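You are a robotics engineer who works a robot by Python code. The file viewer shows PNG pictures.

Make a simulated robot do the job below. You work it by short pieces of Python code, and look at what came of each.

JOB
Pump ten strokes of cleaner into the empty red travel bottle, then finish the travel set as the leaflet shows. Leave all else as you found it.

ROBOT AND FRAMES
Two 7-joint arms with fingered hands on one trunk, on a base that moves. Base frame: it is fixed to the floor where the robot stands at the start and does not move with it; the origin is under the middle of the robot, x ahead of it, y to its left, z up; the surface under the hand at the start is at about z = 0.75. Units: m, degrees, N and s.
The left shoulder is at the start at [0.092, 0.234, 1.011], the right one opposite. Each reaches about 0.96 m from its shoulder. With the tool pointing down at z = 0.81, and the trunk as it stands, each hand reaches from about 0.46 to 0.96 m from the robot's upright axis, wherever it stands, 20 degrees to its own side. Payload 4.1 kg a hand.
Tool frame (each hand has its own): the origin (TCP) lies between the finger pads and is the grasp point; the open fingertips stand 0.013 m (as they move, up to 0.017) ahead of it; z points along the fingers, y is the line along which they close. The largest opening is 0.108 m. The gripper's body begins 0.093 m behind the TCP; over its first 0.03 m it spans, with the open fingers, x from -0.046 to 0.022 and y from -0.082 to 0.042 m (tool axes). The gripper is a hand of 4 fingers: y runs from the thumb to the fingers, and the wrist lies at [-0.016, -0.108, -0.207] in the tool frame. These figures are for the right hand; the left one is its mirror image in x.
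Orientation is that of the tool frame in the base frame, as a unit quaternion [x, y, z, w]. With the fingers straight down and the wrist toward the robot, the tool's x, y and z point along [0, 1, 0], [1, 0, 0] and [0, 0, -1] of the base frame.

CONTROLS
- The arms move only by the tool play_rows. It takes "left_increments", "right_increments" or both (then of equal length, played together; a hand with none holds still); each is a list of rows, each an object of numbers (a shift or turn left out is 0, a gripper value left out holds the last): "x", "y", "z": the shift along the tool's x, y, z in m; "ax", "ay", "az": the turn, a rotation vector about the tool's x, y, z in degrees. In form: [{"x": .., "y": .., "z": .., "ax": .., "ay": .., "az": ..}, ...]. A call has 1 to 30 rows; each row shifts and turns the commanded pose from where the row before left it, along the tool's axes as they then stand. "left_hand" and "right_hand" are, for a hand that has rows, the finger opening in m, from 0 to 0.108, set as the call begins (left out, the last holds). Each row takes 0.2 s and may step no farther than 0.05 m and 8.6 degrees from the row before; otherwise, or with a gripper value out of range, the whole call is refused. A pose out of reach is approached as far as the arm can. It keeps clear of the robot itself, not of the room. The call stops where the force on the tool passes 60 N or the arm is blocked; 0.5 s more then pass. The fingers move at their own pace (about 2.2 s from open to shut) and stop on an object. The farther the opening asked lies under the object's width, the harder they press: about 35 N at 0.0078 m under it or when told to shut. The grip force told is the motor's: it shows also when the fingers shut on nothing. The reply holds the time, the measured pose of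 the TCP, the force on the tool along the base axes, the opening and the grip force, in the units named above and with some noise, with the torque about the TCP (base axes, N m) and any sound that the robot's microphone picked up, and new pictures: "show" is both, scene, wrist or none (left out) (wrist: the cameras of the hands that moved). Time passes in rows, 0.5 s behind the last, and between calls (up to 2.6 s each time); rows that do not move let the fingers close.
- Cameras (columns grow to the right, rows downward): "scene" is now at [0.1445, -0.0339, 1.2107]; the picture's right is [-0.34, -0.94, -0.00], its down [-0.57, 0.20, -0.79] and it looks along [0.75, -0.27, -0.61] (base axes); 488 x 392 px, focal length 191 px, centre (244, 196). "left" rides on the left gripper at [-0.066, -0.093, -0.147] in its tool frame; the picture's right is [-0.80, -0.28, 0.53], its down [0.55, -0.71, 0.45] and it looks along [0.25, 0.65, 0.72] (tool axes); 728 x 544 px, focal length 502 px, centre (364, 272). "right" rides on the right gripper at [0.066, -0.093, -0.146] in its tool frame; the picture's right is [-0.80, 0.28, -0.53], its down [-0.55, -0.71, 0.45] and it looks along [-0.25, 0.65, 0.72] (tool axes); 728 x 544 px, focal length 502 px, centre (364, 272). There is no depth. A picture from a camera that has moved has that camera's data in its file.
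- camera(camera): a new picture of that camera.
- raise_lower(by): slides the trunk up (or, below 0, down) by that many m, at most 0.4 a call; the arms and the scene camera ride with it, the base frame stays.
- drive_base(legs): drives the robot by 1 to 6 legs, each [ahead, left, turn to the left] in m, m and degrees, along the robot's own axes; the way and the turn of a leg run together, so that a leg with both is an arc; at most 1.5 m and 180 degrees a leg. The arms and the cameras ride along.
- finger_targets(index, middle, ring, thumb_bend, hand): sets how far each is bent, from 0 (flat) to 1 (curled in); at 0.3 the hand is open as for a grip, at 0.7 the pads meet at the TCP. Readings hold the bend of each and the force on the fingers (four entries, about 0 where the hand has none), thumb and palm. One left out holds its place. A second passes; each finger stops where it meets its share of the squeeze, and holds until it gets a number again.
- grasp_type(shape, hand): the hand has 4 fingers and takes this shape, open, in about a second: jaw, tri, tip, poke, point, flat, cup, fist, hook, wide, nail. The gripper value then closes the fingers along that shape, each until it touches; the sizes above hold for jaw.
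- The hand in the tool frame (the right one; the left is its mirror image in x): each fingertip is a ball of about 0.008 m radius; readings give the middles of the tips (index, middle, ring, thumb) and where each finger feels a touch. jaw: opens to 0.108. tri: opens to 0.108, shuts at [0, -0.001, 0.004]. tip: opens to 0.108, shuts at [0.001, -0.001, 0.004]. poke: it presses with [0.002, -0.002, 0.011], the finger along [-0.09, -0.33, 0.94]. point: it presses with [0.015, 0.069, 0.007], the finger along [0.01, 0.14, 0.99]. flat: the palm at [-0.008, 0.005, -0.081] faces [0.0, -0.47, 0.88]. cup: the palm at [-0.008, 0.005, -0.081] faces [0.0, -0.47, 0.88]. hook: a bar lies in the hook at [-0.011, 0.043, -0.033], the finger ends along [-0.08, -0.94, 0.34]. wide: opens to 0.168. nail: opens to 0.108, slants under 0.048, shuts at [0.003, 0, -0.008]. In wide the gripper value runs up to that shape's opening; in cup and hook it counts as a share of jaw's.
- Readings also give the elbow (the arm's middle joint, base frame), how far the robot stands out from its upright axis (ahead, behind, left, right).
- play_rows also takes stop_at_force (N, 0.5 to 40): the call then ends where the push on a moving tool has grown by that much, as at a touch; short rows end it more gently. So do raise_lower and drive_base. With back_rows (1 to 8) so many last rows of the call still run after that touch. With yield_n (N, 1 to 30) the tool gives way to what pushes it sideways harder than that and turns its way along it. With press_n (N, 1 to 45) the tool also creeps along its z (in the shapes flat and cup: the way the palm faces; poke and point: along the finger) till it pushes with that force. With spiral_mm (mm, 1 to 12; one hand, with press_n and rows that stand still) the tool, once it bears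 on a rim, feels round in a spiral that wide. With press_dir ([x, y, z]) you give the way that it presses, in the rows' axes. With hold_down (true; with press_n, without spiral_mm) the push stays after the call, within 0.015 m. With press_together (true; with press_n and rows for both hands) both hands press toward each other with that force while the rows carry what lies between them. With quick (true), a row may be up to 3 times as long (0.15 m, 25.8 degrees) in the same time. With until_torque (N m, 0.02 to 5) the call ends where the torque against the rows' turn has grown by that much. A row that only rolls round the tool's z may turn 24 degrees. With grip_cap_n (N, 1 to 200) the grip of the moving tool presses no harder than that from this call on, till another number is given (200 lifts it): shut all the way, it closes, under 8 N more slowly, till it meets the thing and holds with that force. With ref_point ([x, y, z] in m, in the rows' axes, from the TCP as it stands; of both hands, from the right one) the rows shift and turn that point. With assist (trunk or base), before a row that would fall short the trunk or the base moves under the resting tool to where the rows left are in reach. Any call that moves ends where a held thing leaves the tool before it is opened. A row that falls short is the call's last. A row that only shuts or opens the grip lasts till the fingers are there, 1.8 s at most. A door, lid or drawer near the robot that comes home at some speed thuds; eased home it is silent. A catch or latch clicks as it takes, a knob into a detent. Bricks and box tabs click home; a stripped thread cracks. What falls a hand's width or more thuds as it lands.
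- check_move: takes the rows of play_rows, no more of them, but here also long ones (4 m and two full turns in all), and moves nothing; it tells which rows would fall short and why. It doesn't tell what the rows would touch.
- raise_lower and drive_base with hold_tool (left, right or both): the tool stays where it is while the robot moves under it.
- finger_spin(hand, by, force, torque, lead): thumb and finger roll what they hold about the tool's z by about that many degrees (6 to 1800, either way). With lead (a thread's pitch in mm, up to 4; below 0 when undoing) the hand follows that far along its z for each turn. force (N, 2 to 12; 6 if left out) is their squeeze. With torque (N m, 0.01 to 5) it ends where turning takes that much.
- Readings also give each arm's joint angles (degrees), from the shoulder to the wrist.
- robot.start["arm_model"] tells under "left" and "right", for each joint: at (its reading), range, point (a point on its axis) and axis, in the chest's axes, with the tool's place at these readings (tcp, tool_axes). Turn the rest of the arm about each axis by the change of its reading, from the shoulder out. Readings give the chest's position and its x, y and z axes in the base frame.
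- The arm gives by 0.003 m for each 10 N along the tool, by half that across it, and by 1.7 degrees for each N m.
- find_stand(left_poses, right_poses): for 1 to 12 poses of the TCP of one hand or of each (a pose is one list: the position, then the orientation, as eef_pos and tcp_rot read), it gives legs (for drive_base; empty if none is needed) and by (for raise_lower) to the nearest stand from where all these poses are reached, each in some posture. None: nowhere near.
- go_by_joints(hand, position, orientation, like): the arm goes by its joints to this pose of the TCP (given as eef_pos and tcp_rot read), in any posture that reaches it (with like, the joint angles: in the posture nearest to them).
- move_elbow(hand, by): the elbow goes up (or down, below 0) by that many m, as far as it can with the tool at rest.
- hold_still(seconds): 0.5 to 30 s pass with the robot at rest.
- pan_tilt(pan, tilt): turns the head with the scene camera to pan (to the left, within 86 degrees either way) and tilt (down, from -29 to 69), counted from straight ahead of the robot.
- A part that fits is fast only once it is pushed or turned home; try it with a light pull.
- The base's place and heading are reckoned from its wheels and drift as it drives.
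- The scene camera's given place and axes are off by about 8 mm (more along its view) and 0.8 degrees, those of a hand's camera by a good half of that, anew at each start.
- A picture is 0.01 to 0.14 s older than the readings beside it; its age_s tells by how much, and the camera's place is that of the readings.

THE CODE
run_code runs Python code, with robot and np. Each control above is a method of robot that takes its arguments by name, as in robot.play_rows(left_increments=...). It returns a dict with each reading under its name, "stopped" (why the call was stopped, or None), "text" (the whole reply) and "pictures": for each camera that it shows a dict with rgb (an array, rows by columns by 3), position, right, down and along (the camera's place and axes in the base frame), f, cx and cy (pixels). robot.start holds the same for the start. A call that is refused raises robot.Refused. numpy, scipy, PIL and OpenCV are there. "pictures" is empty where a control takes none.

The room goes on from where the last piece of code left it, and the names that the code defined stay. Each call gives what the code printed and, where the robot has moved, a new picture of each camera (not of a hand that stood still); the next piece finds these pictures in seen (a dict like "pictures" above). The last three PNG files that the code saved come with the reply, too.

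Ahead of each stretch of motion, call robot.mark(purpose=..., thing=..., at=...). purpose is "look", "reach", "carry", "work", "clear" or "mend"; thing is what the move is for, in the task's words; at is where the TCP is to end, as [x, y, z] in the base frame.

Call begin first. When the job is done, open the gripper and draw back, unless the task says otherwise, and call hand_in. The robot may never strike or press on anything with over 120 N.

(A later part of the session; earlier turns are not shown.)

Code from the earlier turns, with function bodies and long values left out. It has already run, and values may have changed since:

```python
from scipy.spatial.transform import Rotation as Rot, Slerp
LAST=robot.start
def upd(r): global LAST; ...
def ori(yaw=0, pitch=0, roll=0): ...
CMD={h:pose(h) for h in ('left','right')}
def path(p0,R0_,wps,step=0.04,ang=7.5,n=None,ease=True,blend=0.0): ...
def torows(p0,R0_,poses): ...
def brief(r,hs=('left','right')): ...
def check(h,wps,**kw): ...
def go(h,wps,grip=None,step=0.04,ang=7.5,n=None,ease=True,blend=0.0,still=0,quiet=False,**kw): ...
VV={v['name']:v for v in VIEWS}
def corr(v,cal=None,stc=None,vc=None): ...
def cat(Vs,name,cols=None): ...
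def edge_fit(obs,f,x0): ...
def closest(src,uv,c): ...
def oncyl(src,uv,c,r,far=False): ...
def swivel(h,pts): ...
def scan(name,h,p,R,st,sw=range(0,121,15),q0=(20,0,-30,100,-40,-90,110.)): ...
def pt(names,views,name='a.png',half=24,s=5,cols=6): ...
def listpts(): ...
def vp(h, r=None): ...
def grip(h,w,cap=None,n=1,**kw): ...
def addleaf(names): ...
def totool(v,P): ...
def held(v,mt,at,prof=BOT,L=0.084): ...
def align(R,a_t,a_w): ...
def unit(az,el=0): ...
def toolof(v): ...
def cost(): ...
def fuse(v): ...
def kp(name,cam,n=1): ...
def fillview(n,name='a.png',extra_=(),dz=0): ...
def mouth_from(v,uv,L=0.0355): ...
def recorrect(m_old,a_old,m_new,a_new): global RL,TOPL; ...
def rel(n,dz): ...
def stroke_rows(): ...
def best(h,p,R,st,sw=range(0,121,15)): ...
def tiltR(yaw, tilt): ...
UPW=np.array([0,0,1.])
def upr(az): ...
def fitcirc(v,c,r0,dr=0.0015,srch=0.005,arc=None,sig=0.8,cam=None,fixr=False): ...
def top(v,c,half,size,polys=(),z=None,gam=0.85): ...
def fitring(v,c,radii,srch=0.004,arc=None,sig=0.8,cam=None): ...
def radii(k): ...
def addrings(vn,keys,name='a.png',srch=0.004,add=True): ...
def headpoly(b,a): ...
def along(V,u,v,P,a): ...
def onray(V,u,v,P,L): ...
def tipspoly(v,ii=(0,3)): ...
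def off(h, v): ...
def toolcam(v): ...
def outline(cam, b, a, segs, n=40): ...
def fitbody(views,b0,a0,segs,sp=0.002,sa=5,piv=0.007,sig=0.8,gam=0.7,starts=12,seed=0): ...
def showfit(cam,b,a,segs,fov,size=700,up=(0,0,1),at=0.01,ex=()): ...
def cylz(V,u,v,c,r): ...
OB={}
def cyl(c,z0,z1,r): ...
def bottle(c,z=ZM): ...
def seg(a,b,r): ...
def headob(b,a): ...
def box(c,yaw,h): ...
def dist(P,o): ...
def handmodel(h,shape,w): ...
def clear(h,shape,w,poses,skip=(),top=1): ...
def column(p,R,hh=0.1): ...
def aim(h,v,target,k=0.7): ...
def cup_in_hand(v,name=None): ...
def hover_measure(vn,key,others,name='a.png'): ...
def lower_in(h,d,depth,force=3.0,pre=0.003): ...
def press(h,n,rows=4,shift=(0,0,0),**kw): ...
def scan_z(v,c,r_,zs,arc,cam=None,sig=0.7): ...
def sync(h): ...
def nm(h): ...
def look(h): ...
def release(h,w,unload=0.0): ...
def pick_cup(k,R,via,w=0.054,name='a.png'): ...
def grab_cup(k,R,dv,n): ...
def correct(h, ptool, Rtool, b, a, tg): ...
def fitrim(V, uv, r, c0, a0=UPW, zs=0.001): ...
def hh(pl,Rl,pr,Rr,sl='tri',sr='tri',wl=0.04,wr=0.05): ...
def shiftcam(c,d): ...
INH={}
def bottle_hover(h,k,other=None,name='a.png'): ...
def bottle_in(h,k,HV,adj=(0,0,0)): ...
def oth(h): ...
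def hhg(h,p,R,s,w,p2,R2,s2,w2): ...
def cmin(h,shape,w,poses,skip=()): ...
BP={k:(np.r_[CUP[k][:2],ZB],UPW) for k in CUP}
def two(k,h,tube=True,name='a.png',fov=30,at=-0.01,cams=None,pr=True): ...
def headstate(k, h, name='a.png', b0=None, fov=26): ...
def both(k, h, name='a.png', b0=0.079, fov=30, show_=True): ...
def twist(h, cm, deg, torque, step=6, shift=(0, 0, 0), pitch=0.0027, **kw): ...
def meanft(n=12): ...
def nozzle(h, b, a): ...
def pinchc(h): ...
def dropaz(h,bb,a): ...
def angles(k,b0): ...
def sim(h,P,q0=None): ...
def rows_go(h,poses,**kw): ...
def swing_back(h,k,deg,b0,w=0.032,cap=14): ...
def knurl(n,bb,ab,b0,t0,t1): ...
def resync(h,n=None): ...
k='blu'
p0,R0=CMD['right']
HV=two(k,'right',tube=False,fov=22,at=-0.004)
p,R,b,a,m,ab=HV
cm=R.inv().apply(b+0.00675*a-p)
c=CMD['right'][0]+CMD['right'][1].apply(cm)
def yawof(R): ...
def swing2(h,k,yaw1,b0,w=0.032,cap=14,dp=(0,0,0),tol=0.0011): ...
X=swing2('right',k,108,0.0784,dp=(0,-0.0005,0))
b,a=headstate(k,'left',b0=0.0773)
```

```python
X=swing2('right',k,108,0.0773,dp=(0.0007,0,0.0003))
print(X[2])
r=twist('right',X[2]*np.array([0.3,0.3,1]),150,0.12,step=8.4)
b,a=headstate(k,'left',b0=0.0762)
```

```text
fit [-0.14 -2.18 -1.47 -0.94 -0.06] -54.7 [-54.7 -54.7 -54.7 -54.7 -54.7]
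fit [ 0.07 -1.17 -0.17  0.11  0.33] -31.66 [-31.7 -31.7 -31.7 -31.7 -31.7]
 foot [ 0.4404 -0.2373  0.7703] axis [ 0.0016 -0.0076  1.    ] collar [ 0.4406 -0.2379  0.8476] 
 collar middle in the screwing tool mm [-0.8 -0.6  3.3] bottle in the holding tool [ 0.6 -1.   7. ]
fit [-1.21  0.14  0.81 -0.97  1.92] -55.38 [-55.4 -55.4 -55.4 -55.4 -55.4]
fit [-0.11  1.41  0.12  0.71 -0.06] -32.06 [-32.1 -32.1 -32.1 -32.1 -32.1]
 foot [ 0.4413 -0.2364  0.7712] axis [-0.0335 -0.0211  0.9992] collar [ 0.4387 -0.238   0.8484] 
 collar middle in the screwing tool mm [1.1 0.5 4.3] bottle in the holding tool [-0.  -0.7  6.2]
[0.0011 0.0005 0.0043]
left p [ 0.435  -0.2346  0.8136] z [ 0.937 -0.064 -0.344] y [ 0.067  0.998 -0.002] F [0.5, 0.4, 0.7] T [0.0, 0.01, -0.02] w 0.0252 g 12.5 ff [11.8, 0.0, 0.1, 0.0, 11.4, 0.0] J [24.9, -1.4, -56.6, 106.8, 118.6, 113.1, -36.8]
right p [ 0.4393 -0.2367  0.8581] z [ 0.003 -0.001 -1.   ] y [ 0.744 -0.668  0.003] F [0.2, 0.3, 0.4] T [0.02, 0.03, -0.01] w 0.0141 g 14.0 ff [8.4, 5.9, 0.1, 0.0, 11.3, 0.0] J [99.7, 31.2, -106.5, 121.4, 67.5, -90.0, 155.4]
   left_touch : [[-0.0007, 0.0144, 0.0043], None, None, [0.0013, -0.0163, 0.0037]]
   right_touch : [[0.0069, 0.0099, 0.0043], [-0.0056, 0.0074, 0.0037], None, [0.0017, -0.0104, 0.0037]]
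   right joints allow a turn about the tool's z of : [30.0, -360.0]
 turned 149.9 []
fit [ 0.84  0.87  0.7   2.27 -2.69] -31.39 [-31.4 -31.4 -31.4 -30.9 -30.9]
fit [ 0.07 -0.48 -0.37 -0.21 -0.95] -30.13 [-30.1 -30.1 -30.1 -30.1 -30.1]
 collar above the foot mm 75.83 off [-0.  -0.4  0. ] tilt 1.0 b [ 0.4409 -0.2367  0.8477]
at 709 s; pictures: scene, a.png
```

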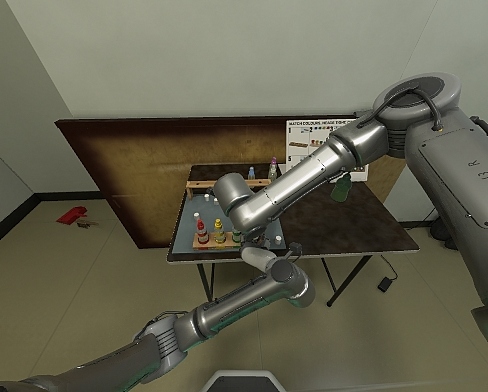

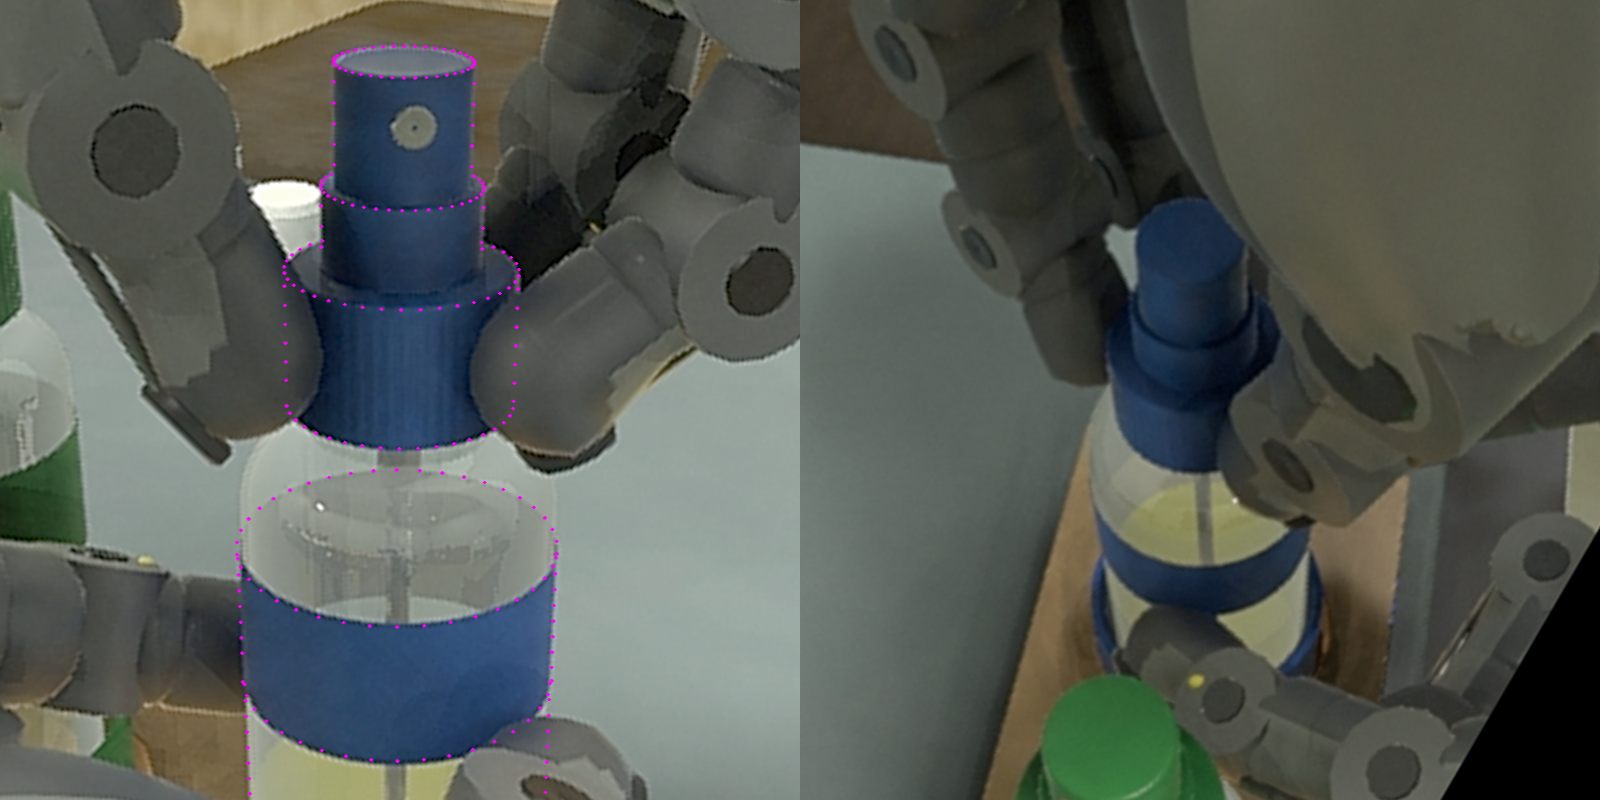

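```python
r=upd(robot.play_rows(left_increments=[dict(x=0.)],left_hand=0.0,grip_cap_n=24))
X=swing2('right',k,108,0.076,cap=24,dp=(0.001,0,0.0),tol=0.0013)
print(X[2],LAST['right_fingertips'] if 'right_fingertips' in LAST else '')
cm=X[2]*np.array([0.3,0.3,1])
r=twist('right',cm,150,0.14,step=7)
b,a=headstate(k,'left',b0=0.0752)
```

```text
fit [-0.02  0.62 -1.15 -0.92  0.53] -56.54 [-56.5 -56.5 -56.5 -56.5 -56.5]
fit [ 0.01  0.16  0.   -0.2   0.15] -35.81 [-35.8 -35.8 -35.8 -35.8 -35.8]
 foot [ 0.4403 -0.2357  0.7707] axis [ 0.0066 -0.0017  1.    ] collar [ 0.4408 -0.2358  0.8467] 
 collar middle in the screwing tool mm [-0.2  1.5  3. ] bottle in the holding tool [-0.4  0.7  7.1]
fit [-1.32 -0.29  0.24 -0.41  1.65] -63.88 [-63.9 -63.9 -63.9 -63.9 -63.9]
fit [-0.15  0.17 -0.07  0.25 -0.04] -32.27 [-32.3 -32.3 -32.3 -32.3 -32.3]
 foot [ 0.4407 -0.2357  0.7709] axis [-0.0228 -0.006   0.9997] collar [ 0.439  -0.2362  0.8469] 
 collar middle in the screwing tool mm [1.1 0.9 4. ] bottle in the holding tool [-0.3  0.3  6.4]
[0.0011 0.0009 0.004 ] [[0.0097, 0.0134, 0.0044], [-0.0093, 0.0131, 0.0047], [-0.0268, -0.0073, -0.0619], [-0.0006, -0.0163, 0.0024]]
STOPPED: stopped in row 15 (right hand): the torque grew by the amount asked; the commanded pose is now the measured one
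left p [ 0.4329 -0.2361  0.8127] z [ 0.937 -0.073 -0.343] y [0.078 0.997 0.001] F [-0.3, 0.8, 0.3] T [-0.01, -0.02, -0.15] w 0.0225 g 23.6 ff [24.4, 0.0, 0.0, 0.0, 23.9, 0.0] J [24.9, -1.2, -56.6, 107.3, 118.9, 112.9, -37.1]
right p [ 0.4413 -0.238   0.8561] z [-0.     0.003 -1.   ] y [0.973 0.229 0.   ] F [-0.4, -0.6, 0.3] T [0.04, -0.02, 0.12] w 0.011 g 24.1 ff [15.2, 7.9, 0.1, 0.0, 21.7, 0.0] J [102.7, 43.5, -121.3, 128.0, 32.2, -56.1, 119.7]
   left_touch : [[0.0003, 0.0158, 0.0038], None, None, [0.0013, -0.0156, 0.0034]]
   right_touch : [[0.0083, 0.01, 0.0037], [-0.0044, 0.0088, 0.004], None, [0.0012, -0.0116, 0.0037]]
   right joints allow a turn about the tool's z of : [80.0, -360.0]
   stopped in row 15 (right hand) : the torque grew by the amount asked; the commanded pose is now the measured one
 turned 94.8 []
fit [ 0.54  0.27  0.69  2.49 -1.08] -29.56 [-29.6 -29.5 -29.5 -29.5 -29.5]
fit [-0.   -0.12 -0.21 -0.34  0.01] -20.66 [-20.7 -20.7 -20.7 -20.7 -20.7]
 collar above the foot mm 74.99 off [ 0.  -0.1  0. ] tilt 0.3 b [ 0.4401 -0.235   0.8466]
at 737 s; pictures: scene, right, a.png
```

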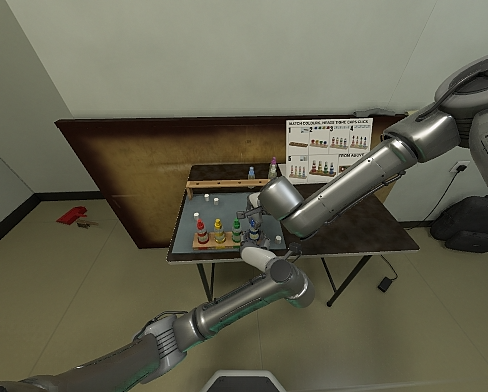

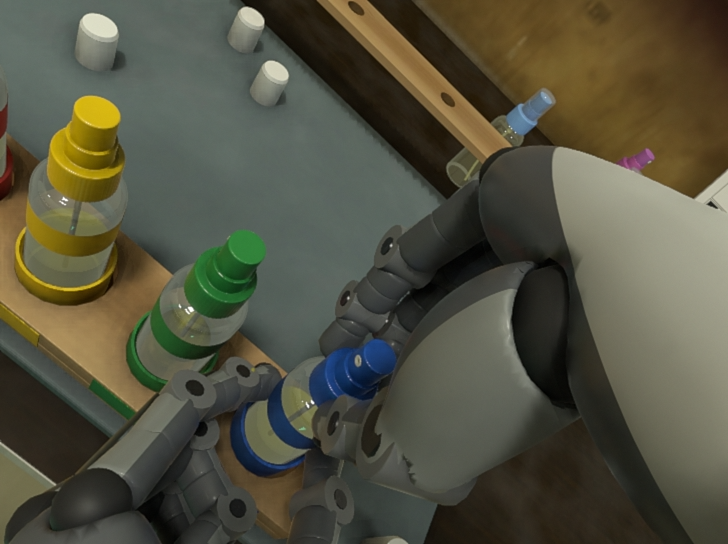

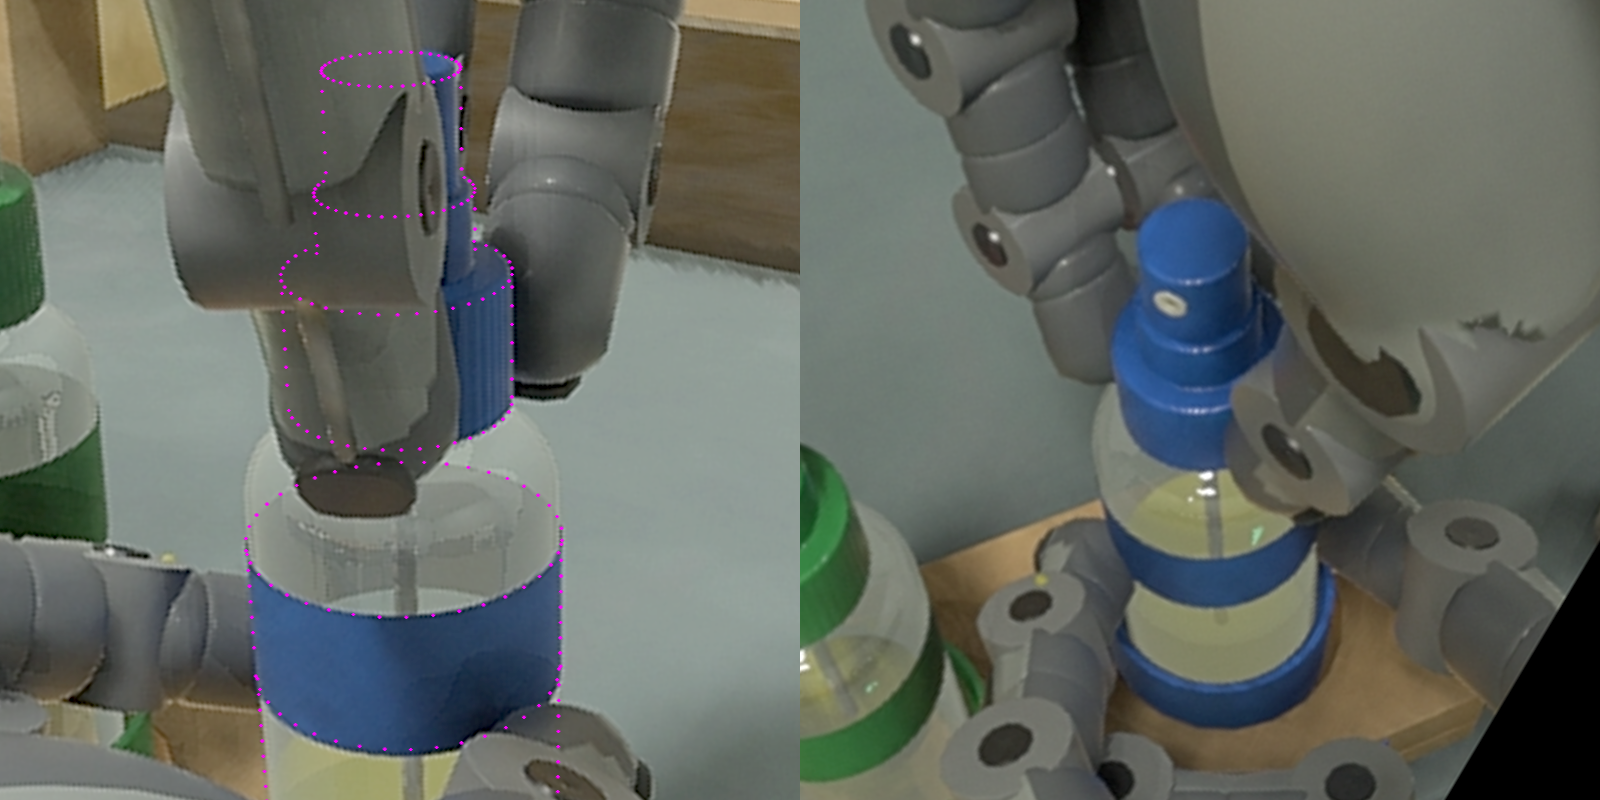

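```python
r=twist('right',cm,18,0.11,step=2.6)
X=both(k,'left',b0=0.075,fov=40)
```

```text
left p [ 0.4333 -0.2357  0.8138] z [ 0.936 -0.074 -0.343] y [ 0.079  0.997 -0.001] F [-0.5, 1.8, -0.4] T [-0.04, 0.03, -0.19] w 0.0232 g 24.5 ff [25.3, 0.1, 0.0, 0.0, 23.8, 0.0] J [24.8, -1.1, -56.6, 107.3, 119.0, 112.8, -37.0]
right p [ 0.4409 -0.2379  0.8559] z [ 0.001  0.001 -1.   ] y [ 0.997 -0.083  0.001] F [0.1, -1.7, 0.9] T [-0.01, 0.0, 0.23] w 0.0114 g 24.3 ff [13.6, 10.2, 0.0, 0.1, 19.4, 0.0] J [103.0, 38.9, -118.2, 128.2, 42.5, -68.6, 132.8]
   left_touch : [[-0.0002, 0.0149, 0.0023], None, None, [0.0013, -0.0167, 0.0046]]
   right_touch : [[0.0075, 0.0075, 0.0042], [-0.0054, 0.008, 0.004], None, [-0.0005, -0.0105, 0.004]]
   right joints allow a turn about the tool's z of : [60.0, -360.0]
 turned 18.0 []
fit [-0.3  -1.46  0.65 -0.31 -0.43] -51.27 [-51.3 -51.3 -51.3 -51.3 -51.3]
fit [-0.15  0.19  0.    0.17 -0.04] -23.67 [-23.7 -23.7 -23.7 -23.7 -23.7]
 foot [ 0.4394 -0.2386  0.7723] axis [0.0073 0.0292 0.9995] collar [ 0.4399 -0.2364  0.8472] 
 collar middle in the screwing tool mm [ 0.7 -0.6  2.6] bottle in the holding tool [ 0.3 -0.6  6. ]
at 744 s; pictures: scene, right, a.png
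```

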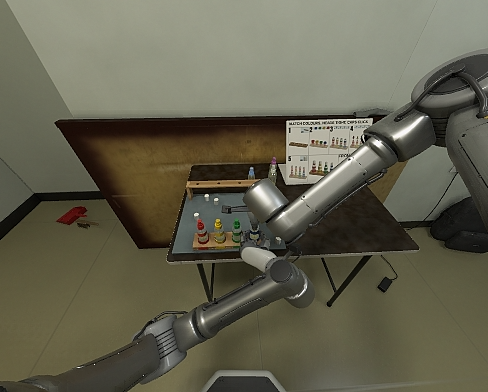

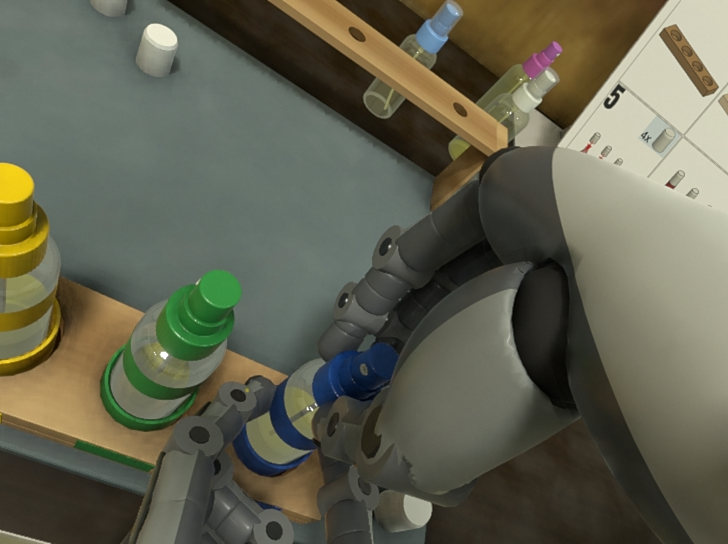

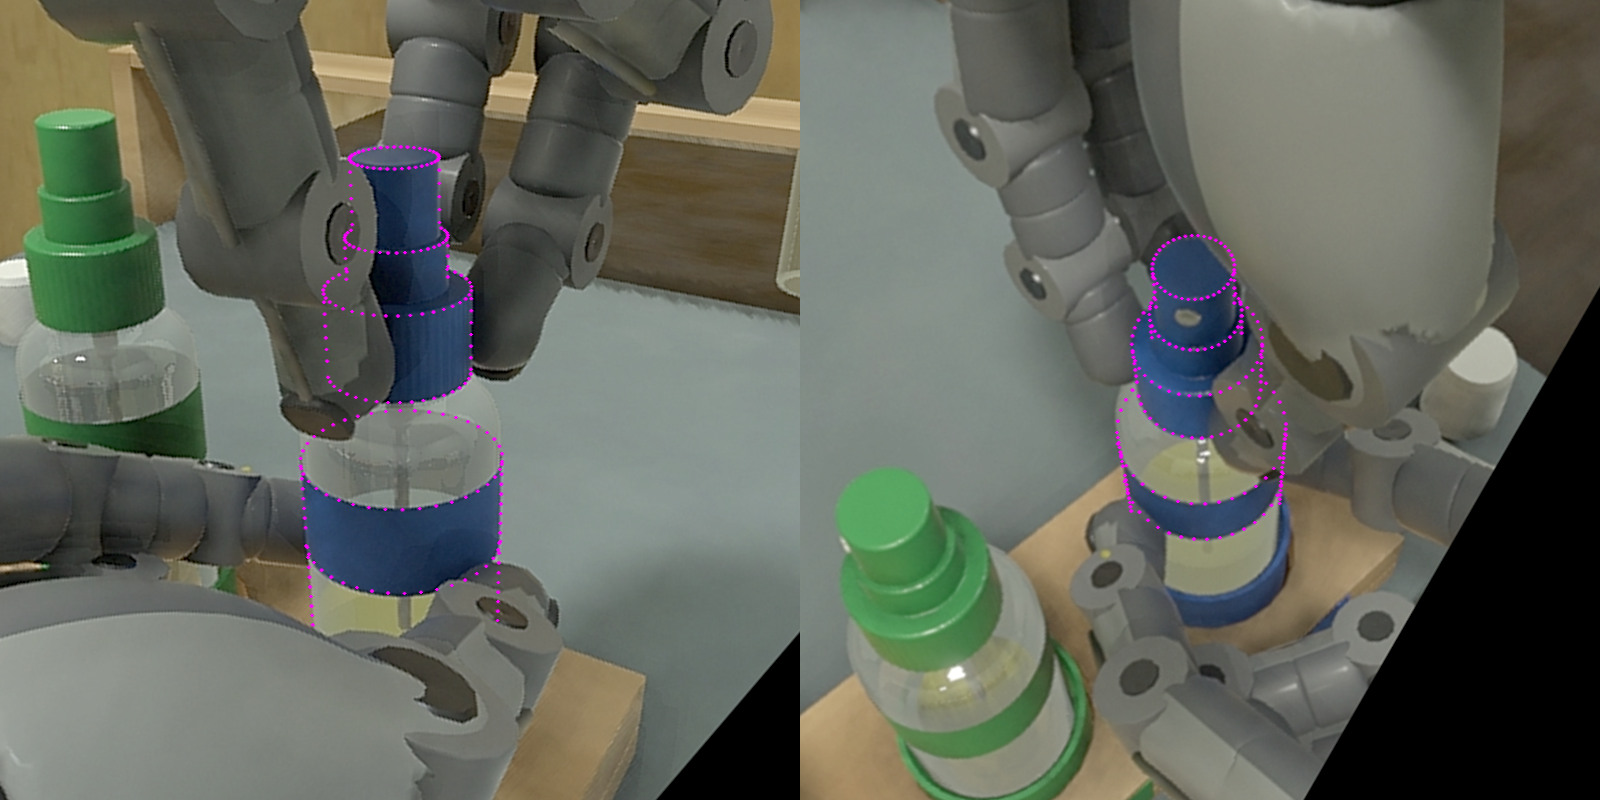

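```python
cb=np.array([0.4395,-0.2372])
OB['Hblu']=[('cyl',cb,0.8468,0.8603,0.011),('cyl',cb,0.8468,0.8798,0.0075)]
pc=np.array([0.4342,-0.3233,0.778])
for y in(0,20,35,50,65,80,95,110,130,150):
    print(y,hh(*CMD['left'],pc,ori(y),'tip','tri',0.028,0.036),clear('right','tri',0.036,[(pc,ori(y))],skip=('cap4','mat','table'),top=2))
print()
for nm_,c in(('cap1',(0.6592,-0.0358)),('cap2',(0.6342,-0.081)),('cap3',(0.5449,-0.0115))):
    for y in(20,50,80,95,110,125,140):
        print(nm_,y,clear('right','tri',0.034,[(np.array([*c,0.778]),ori(y))],skip=(nm_,'mat','table'),top=2))
print(OB['rack'])
cr=corr(VV[look('right')],vc=np.zeros(6))
CSEG=[(0,0.0235,0.0105,1,0),(0.0235,0.0245,0.0095,0,1)]
cat([showfit(cr,np.array([0.4342,-0.3233,0.760]),UPW,CSEG,14,700,at=0.012),showfit(cr,np.array([0.6342,-0.081,0.760]),UPW,CSEG,10,700,at=0.012)],'a.png')
```

```text
0 (np.float64(-23.3), 'cam', 'wrist') 32.7:holder/index 50.2:cblu/index
20 (np.float64(-22.5), 'cam', 'cam') 23.7:holder/index 39.9:cblu/index
35 (np.float64(-47.6), 'cam', 'cam') 18.3:holder/index 33.1:bblu/index
50 (np.float64(-23.7), 'cam', 'cam') 14.3:holder/index 27.7:bblu/index
65 (np.float64(8.1), 'cam', 'cam') 12.2:holder/index 24.7:bblu/index
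80 (np.float64(12.0), 'thumb', 'index') 11.9:holder/index 25.2:bblu/index
95 (np.float64(11.0), 'thumb', 'index') 12.8:holder/middle 25.1:bblu/middle
110 (np.float64(11.1), 'thumb', 'ring') 11.5:holder/middle 18.9:bblu/ring
130 (np.float64(4.1), 'thumb', 'ring') 12.7:holder/middle 14.7:bblu/ring
150 (np.float64(2.0), 'thumb', 'ring') 17.1:holder/middle 19.8:bblu/ring

cap1 20 -11.6:rack/ring 15.3:cap2/thumb
cap1 50 -10.0:rack/index 5.4:cap2/thumb
cap1 80 -13.5:rack/ring 8.0:cap2/thumb
cap1 95 -13.5:rack/ring 13.5:cap2/thumb
cap1 110 -13.5:rack/ring 20.3:cap2/thumb
cap1 125 -13.5:rack/ring 27.6:cap2/thumb
cap1 140 -12.5:rack/thumb 34.6:cap2/thumb
cap2 20 -13.5:rack/ring 8.2:cap1/index
cap2 50 -13.5:rack/ring 4.4:cap1/index
cap2 80 -13.5:rack/ring 3.6:cap1/middle
cap2 95 -13.5:rack/ring 5.3:cap1/middle
cap2 110 -8.9:rack/ring 10.3:cap1/middle
cap2 125 -8.9:rack/ring 15.1:cap1/ring
cap2 140 -12.5:rack/thumb 19.2:cap1/ring
cap3 20 33.5:Hred/wrist 49.4:bred/wrist
cap3 50 26.9:Hred/cam 48.5:bred/cam
cap3 80 32.4:Hyel/cam 40.3:Hred/cam
cap3 95 42.2:Hyel/cam 59.4:byel/cam
cap3 110 64.4:Hyel/cam 69.0:cap2/thumb
cap3 125 62.2:holder/index 63.9:cap2/thumb
cap3 140 56.5:holder/index 61.4:cap2/thumb
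[('box', array([ 0.6815, -0.1367,  0.8345]), Rotation.from_matrix(array([[ 0.9986, -0.0523,  0.    ],
                            [ 0.0523,  0.9986,  0.    ],
                            [ 0.    ,  0.    ,  1.    ]])), array([0.019, 0.179, 0.003])), ('box', array([0.6724, 0.0371, 0.798 ]), Rotation.from_matrix(array([[ 0.9986, -0.0523,  0.    ],
                            [ 0.0523,  0.9986,  0.    ],
                            [ 0.    ,  0.    ,  1.    ]])), array([0.019, 0.005, 0.039])), ('box', array([ 0.6906, -0.3104,  0.798 ]), Rotation.from_matrix(array([[ 0.9986, -0.0523,  0.    ],
                            [ 0.0523,  0.9986,  0.    ],
                            [ 0.    ,  0.    ,  1.    ]])), array([0.019, 0.005, 0.039]))]
at 748 s; pictures: a.png
```

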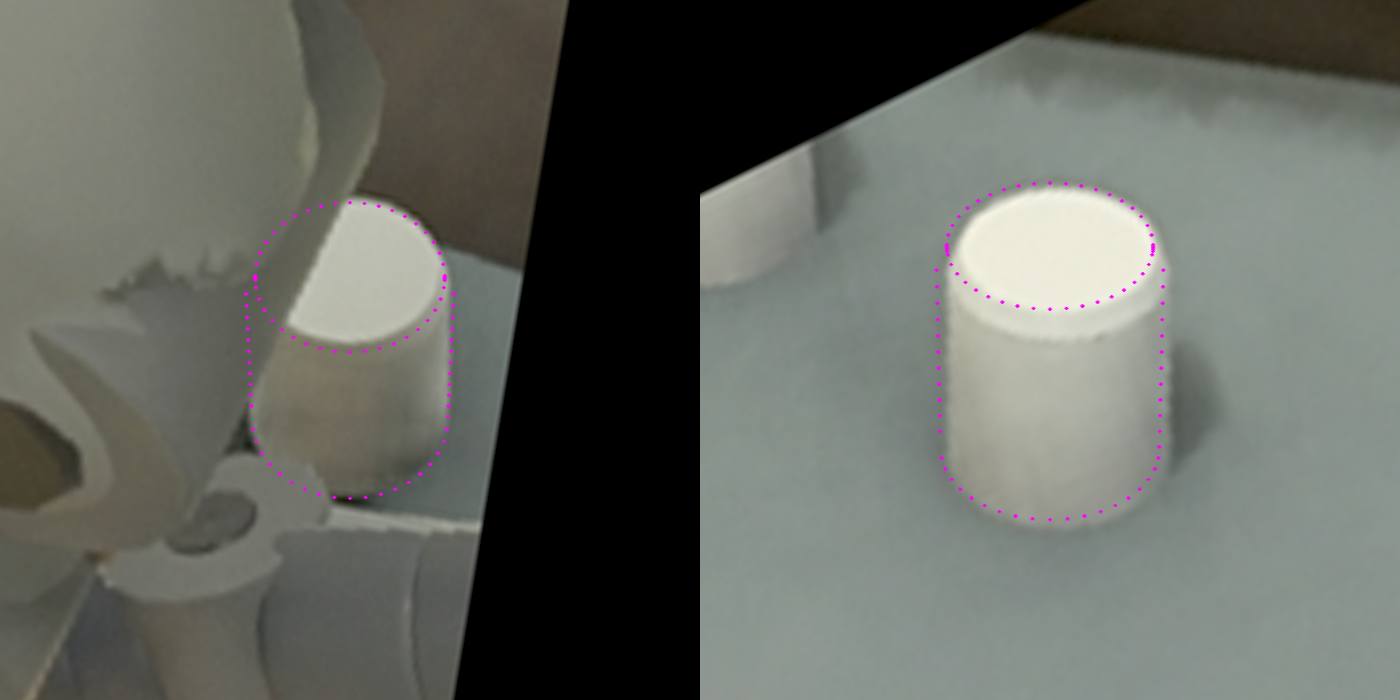

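```python
p0,R0=CMD['right']
wr=[(p0+[0,0,0.042],ori(yawof(R0)+12)),(np.array([0.437,-0.285,0.905]),ori(65)),(np.array([0.4342,-0.3233,0.865]),ori(100)),(np.array([0.4342,-0.3233,0.815]),ori(100))]
PR=path(p0,R0,wr,0.025,7.8,None,True,0.5);print(len(PR))
print([hh(*CMD['left'],*b_,'tip','tri',0.028,0.034)[0] for b_ in PR]);print(clear('right','tri',0.034,PR,top=4))
check('right',wr+[(pc,ori(100))],step=0.025,ang=7.8,blend=0.5);
```

```text
17
[np.float64(33.6), np.float64(50.5), np.float64(53.7), np.float64(52.5), np.float64(52.5), np.float64(53.4), np.float64(55.6), np.float64(58.8), np.float64(62.7), np.float64(61.7), np.float64(52.4), np.float64(43.4), np.float64(36.2), np.float64(31.6), np.float64(24.2), np.float64(18.0), np.float64(15.5)]
7.9:Hblu/thumb 10.1:bblu/thumb 22.6:cap4/index 31.3:holder/middle
19 every row is in reach
right fingertips at the last pose, as now bent (base frame): [[0.421, -0.313, 0.771], [0.44, -0.31, 0.771], [0.461, -0.324, 0.846], [0.436, -0.339, 0.772]]
at 751 s; pictures: scene
```

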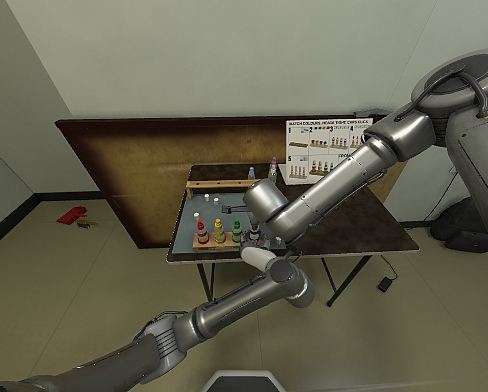

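```python
robot.mark(purpose='reach',thing='white cap',at=[float(x) for x in pc])
r=upd(robot.play_rows(right_increments=[dict(x=0.)]*2,right_hand=0.034,left_increments=[dict(x=0.)]*2,left_hand=0.0,grip_cap_n=12))
resync('right')
r=go('right',wr,step=0.025,ang=7.8,blend=0.5,still=1)
nr=look('right');cr=corr(VV[nr],vc=np.zeros(6));pr_,Rr=VV[nr]['tool']
CSEG=[(0,0.0228,0.0104,1,0),(0.0228,0.0245,0.0092,0,1)]
b,a=fitbody([cr],np.array([0.4342,-0.3233,0.760]),UPW,CSEG,sp=[0.002,0.002,0.0004],sa=0.3,piv=0.012);print(b,a)
cat([showfit(cr,b,a,CSEG,20,800,at=0.012)],'a.png')
```

```text
right p [ 0.435  -0.3234  0.8144] z [-0.     0.004 -1.   ] y [-0.173  0.985  0.004] F [-0.4, -0.4, 0.5] T [-0.01, 0.02, -0.01] w 0.0351 g 0.0 ff [0.0, 0.1, 0.1, 0.0, 0.1, 0.0] J [101.9, 50.0, -138.8, 100.5, 6.4, 28.2, 60.3]
   left_touch : [[-0.0002, 0.0134, 0.0045], None, None, [0.0019, -0.0169, 0.005]]
   right joints allow a turn about the tool's z of : [170.0, -360.0]
   err mm [ 0.8 -0.1 -0.6] deg [ 0.23  0.02 -0.02]
fit [0.68 0.14 0.08 0.16 0.07] -39.81 [-39.8 -39.8 -39.8 -39.8 -39.8]
[ 0.4349 -0.3232  0.7601] [-0.0009  0.0028  1.    ]
at 760 s; pictures: scene, right, a.png
```

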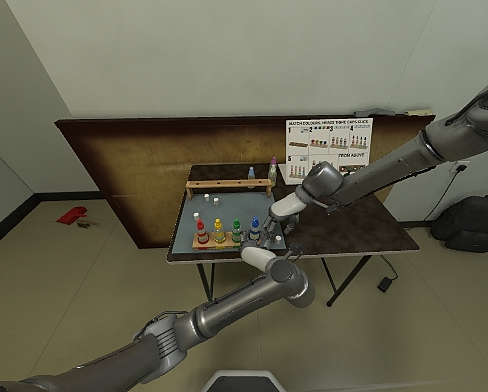

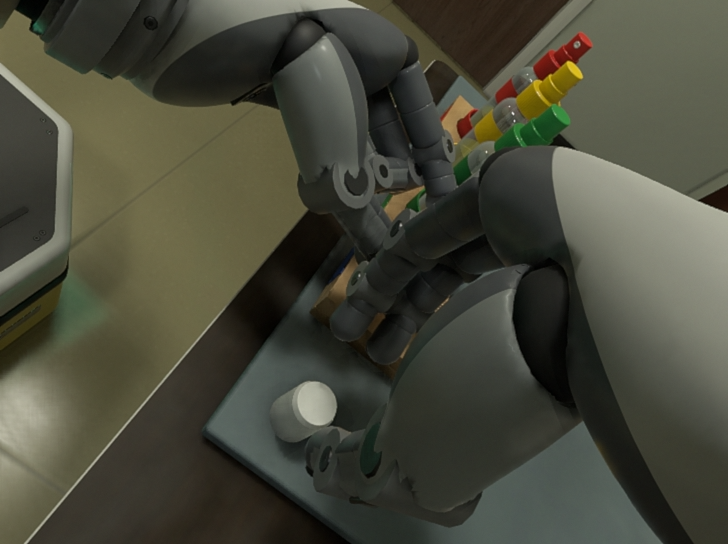

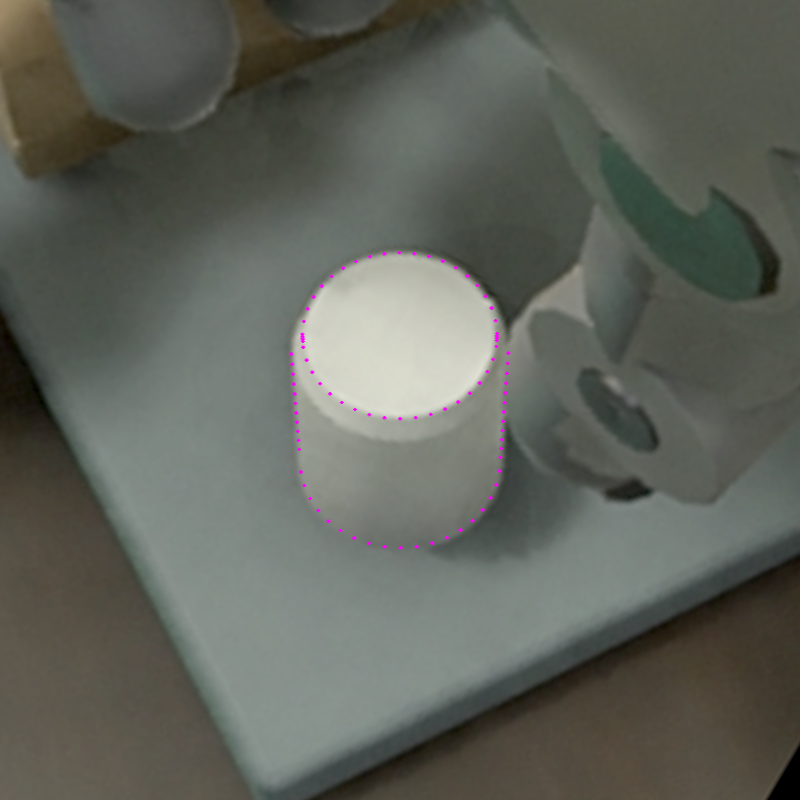

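```python
def capintool(b,sp=0.0015,sa=0.3,h='right',name='a.png',a0=None,spz=0.0004):
    n=look(h);c=corr(VV[n],vc=np.zeros(6));p,R=VV[n]['tool']
    b,a=fitbody([c],b,UPW if a0 is None else a0,CSEG,sp=[sp,sp,spz],sa=sa,piv=0.012)
    INH[h]=(R.inv().apply(b-p),R.inv().apply(a))
    print(' cap base',b,a,'in tool mm',(INH[h][0]*1000).round(1));cat([showfit(c,b,a,CSEG,24,700,at=0.012)],name);return b,a,p,R
d=b-(pr_+Rr.apply([0.0,-0.0008,0.0178]));print(d)
p0,R0=CMD['right']
r=go('right',[(p0+d*[1,1,0.3],R0),(p0+d,R0)],n=4,still=1)
b,a,pr_,Rr=capintool(b)
```

```text
[ 0.0006  0.0015 -0.0365]
right p [ 0.4359 -0.323   0.7812] z [ 0.    0.02 -1.  ] y [-0.169  0.985  0.02 ] F [1.7, -6.4, 5.7] T [0.52, 0.08, -0.11] w 0.0341 g 0.1 ff [0.0, 0.0, 0.1, 0.0, 0.0, 0.0] J [95.8, 49.7, -135.0, 97.4, 3.4, 27.5, 60.7]
   left_touch : [[-0.0003, 0.0154, 0.004], None, None, [-0.0007, -0.0194, 0.0023]]
   right_touch : [None, [-0.0079, 0.0586, -0.0306], None, None]
   right joints allow a turn about the tool's z of : [90.0, -240.0]
   err mm [ 1.1 -1.2  2.7] deg [ 1.15 -0.01 -0.24]
fit [0.34 0.22 0.45 0.28 0.2 ] -42.74 [-42.7 -42.7 -42.7 -42.7 -42.7]
 cap base [ 0.4353 -0.323   0.7605] [-0.0029  0.0053  1.    ] in tool mm [ 1.   0.6 21.9]
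at 766 s; pictures: scene, right, a.png
```

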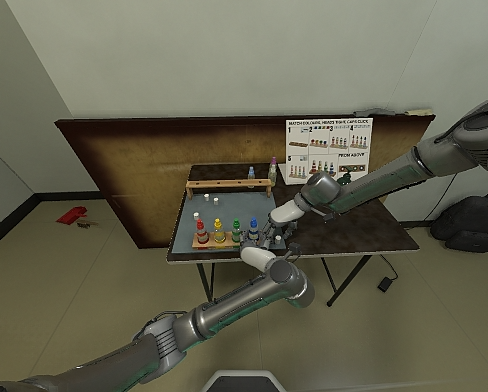

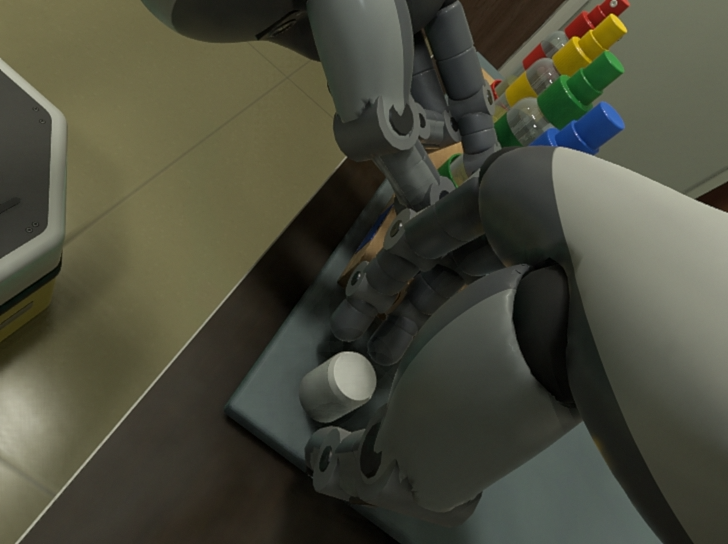

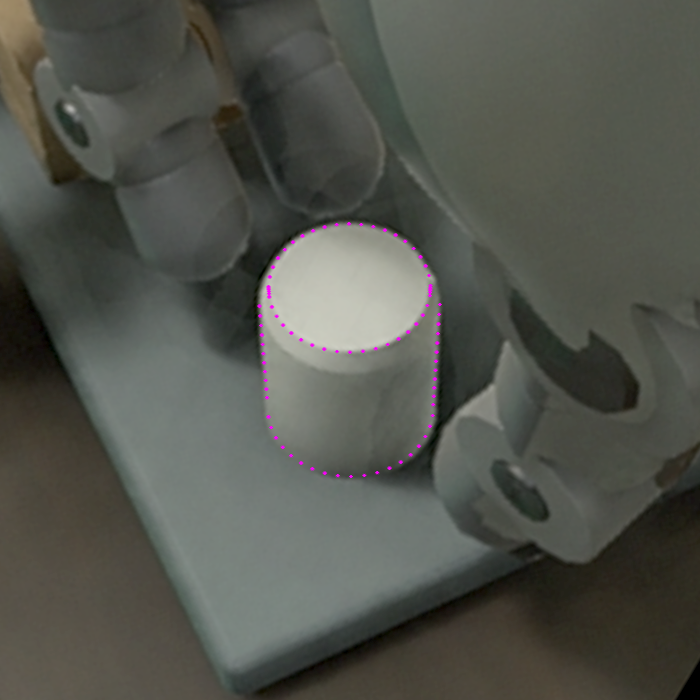

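```python
p0,R0=CMD['right']
R1=R0*Rot.from_euler('x',-6,degrees=True)
if R1.apply([0,0.0586,-0.03])[2]<R0.apply([0,0.0586,-0.03])[2]: R1=R0*Rot.from_euler('x',6,degrees=True)
print(R1.apply([0,0.0586,-0.03])-R0.apply([0,0.0586,-0.03]))
robot.mark(purpose='mend',thing='white cap',at=[float(x) for x in p0])
r=go('right',[(p0+[0,-0.0005,0.0012],R1)],n=2,ease=False,still=1);brief(r,('left',))
b,a,pr_,Rr=capintool(b)
```

```text
[ 0.0006 -0.0034  0.006 ]
right p [ 0.4367 -0.3235  0.7807] z [-0.021  0.104 -0.994] y [-0.168  0.98   0.106] F [1.6, -2.4, 1.3] T [0.12, 0.08, -0.1] w 0.036 g 0.1 ff [0.0, 0.0, 0.1, 0.0, 0.0, 0.1] J [91.8, 51.8, -131.4, 96.2, 4.8, 30.6, 57.4]
   left_touch : [[-0.0005, 0.0152, 0.0039], None, None, [0.0, -0.0177, 0.0018]]
   right_touch : [None, [-0.0066, 0.0618, -0.031], None, None]
   right joints allow a turn about the tool's z of : [90.0, -360.0]
   err mm [ 1.9 -1.2  1. ] deg [ 0.08  0.18 -0.23]
left p [ 0.4331 -0.2351  0.8146] z [ 0.936 -0.069 -0.344] y [ 0.073  0.997 -0.   ] F [-2.3, 1.9, -0.7] T [0.02, -0.01, -0.08] w 0.0255 g 12.0 ff [11.9, 0.0, 0.0, 0.0, 14.7, 0.0] J [24.9, -1.2, -56.6, 107.5, 118.7, 113.1, -37.2]
   left_touch : [[-0.0005, 0.0152, 0.0039], None, None, [0.0, -0.0177, 0.0018]]
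   right_touch : [None, [-0.0066, 0.0618, -0.031], None, None]
   right joints allow a turn about the tool's z of : [90.0, -360.0]
fit [ 0.08 -0.81  0.23  0.19  0.08] -39.6 [-39.6 -39.6 -39.6 -39.6 -39.6]
 cap base [ 0.4354 -0.3239  0.7608] [-0.001   0.0035  1.    ] in tool mm [ 0.7 -2.5 20.5]
at 769 s; pictures: scene, right, a.png
```

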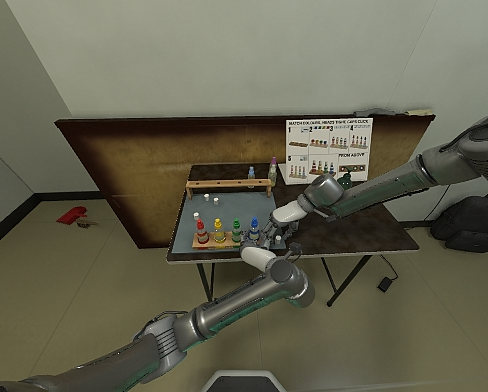

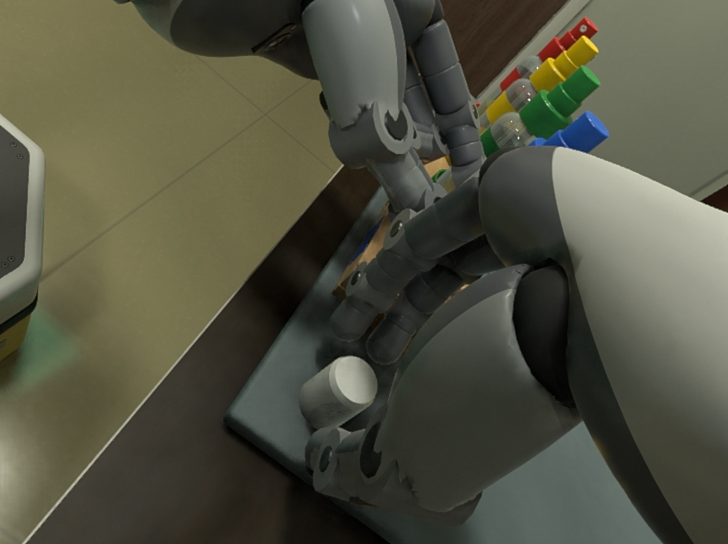

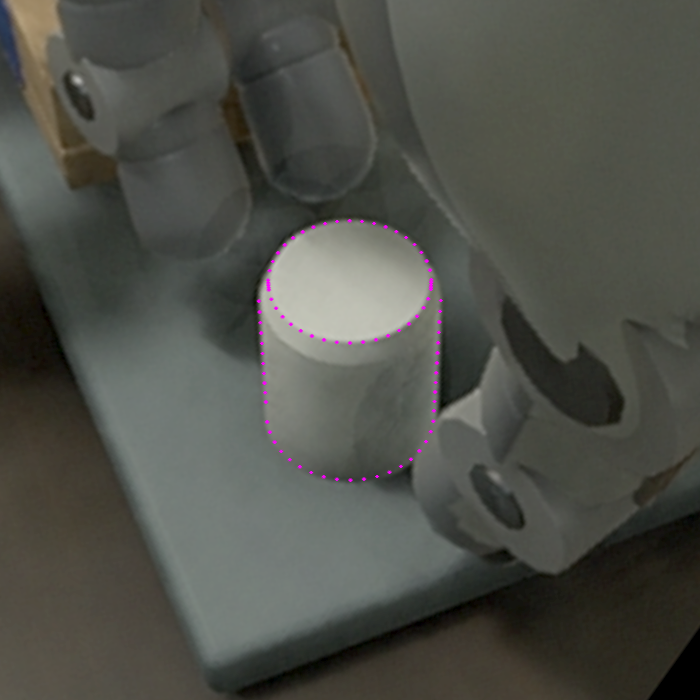

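```python
robot.mark(purpose='reach',thing='white cap',at=[float(x) for x in CMD['right'][0]])
r=grip('right',0.0,cap=12)
b,a,pr_,Rr=capintool(b,sa=2)
```

```text
right p [ 0.4354 -0.3226  0.7796] z [-0.021  0.1   -0.995] y [-0.171  0.98   0.103] F [1.0, 0.2, 0.8] T [0.02, 0.01, -0.03] w 0.0136 g 8.8 ff [4.0, 4.2, 0.0, 0.0, 7.2, 0.0] J [92.0, 51.7, -131.5, 96.3, 4.7, 30.5, 57.5]
   left_mean force : [-0.27, 0.45, 0.11]
   left_touch : [[-0.0004, 0.0143, 0.0036], None, None, [0.0012, -0.0158, 0.0039]]
   right_mean force : [-0.02, -0.13, 0.33]
   right_touch : [[0.0072, 0.0091, 0.0038], [-0.0051, 0.0068, 0.0038], None, [0.0011, -0.0107, 0.0034]]
   right joints allow a turn about the tool's z of : [90.0, -360.0]
   tips [[0.0095, 0.0135, 0.0038], [-0.0093, 0.0099, 0.0038], [-0.0268, -0.007, -0.0635], [-0.0003, -0.0161, 0.0019]]
fit [-3.06  0.92  0.12  0.21 -1.56] -34.18 [-34.2 -34.2 -34.2 -34.2 -34.2]
 cap base [ 0.432  -0.323   0.7609] [0.0274 0.001  0.9996] in tool mm [ 2.5 -1.9 19.5]
at 773 s; pictures: scene, right, a.png
```

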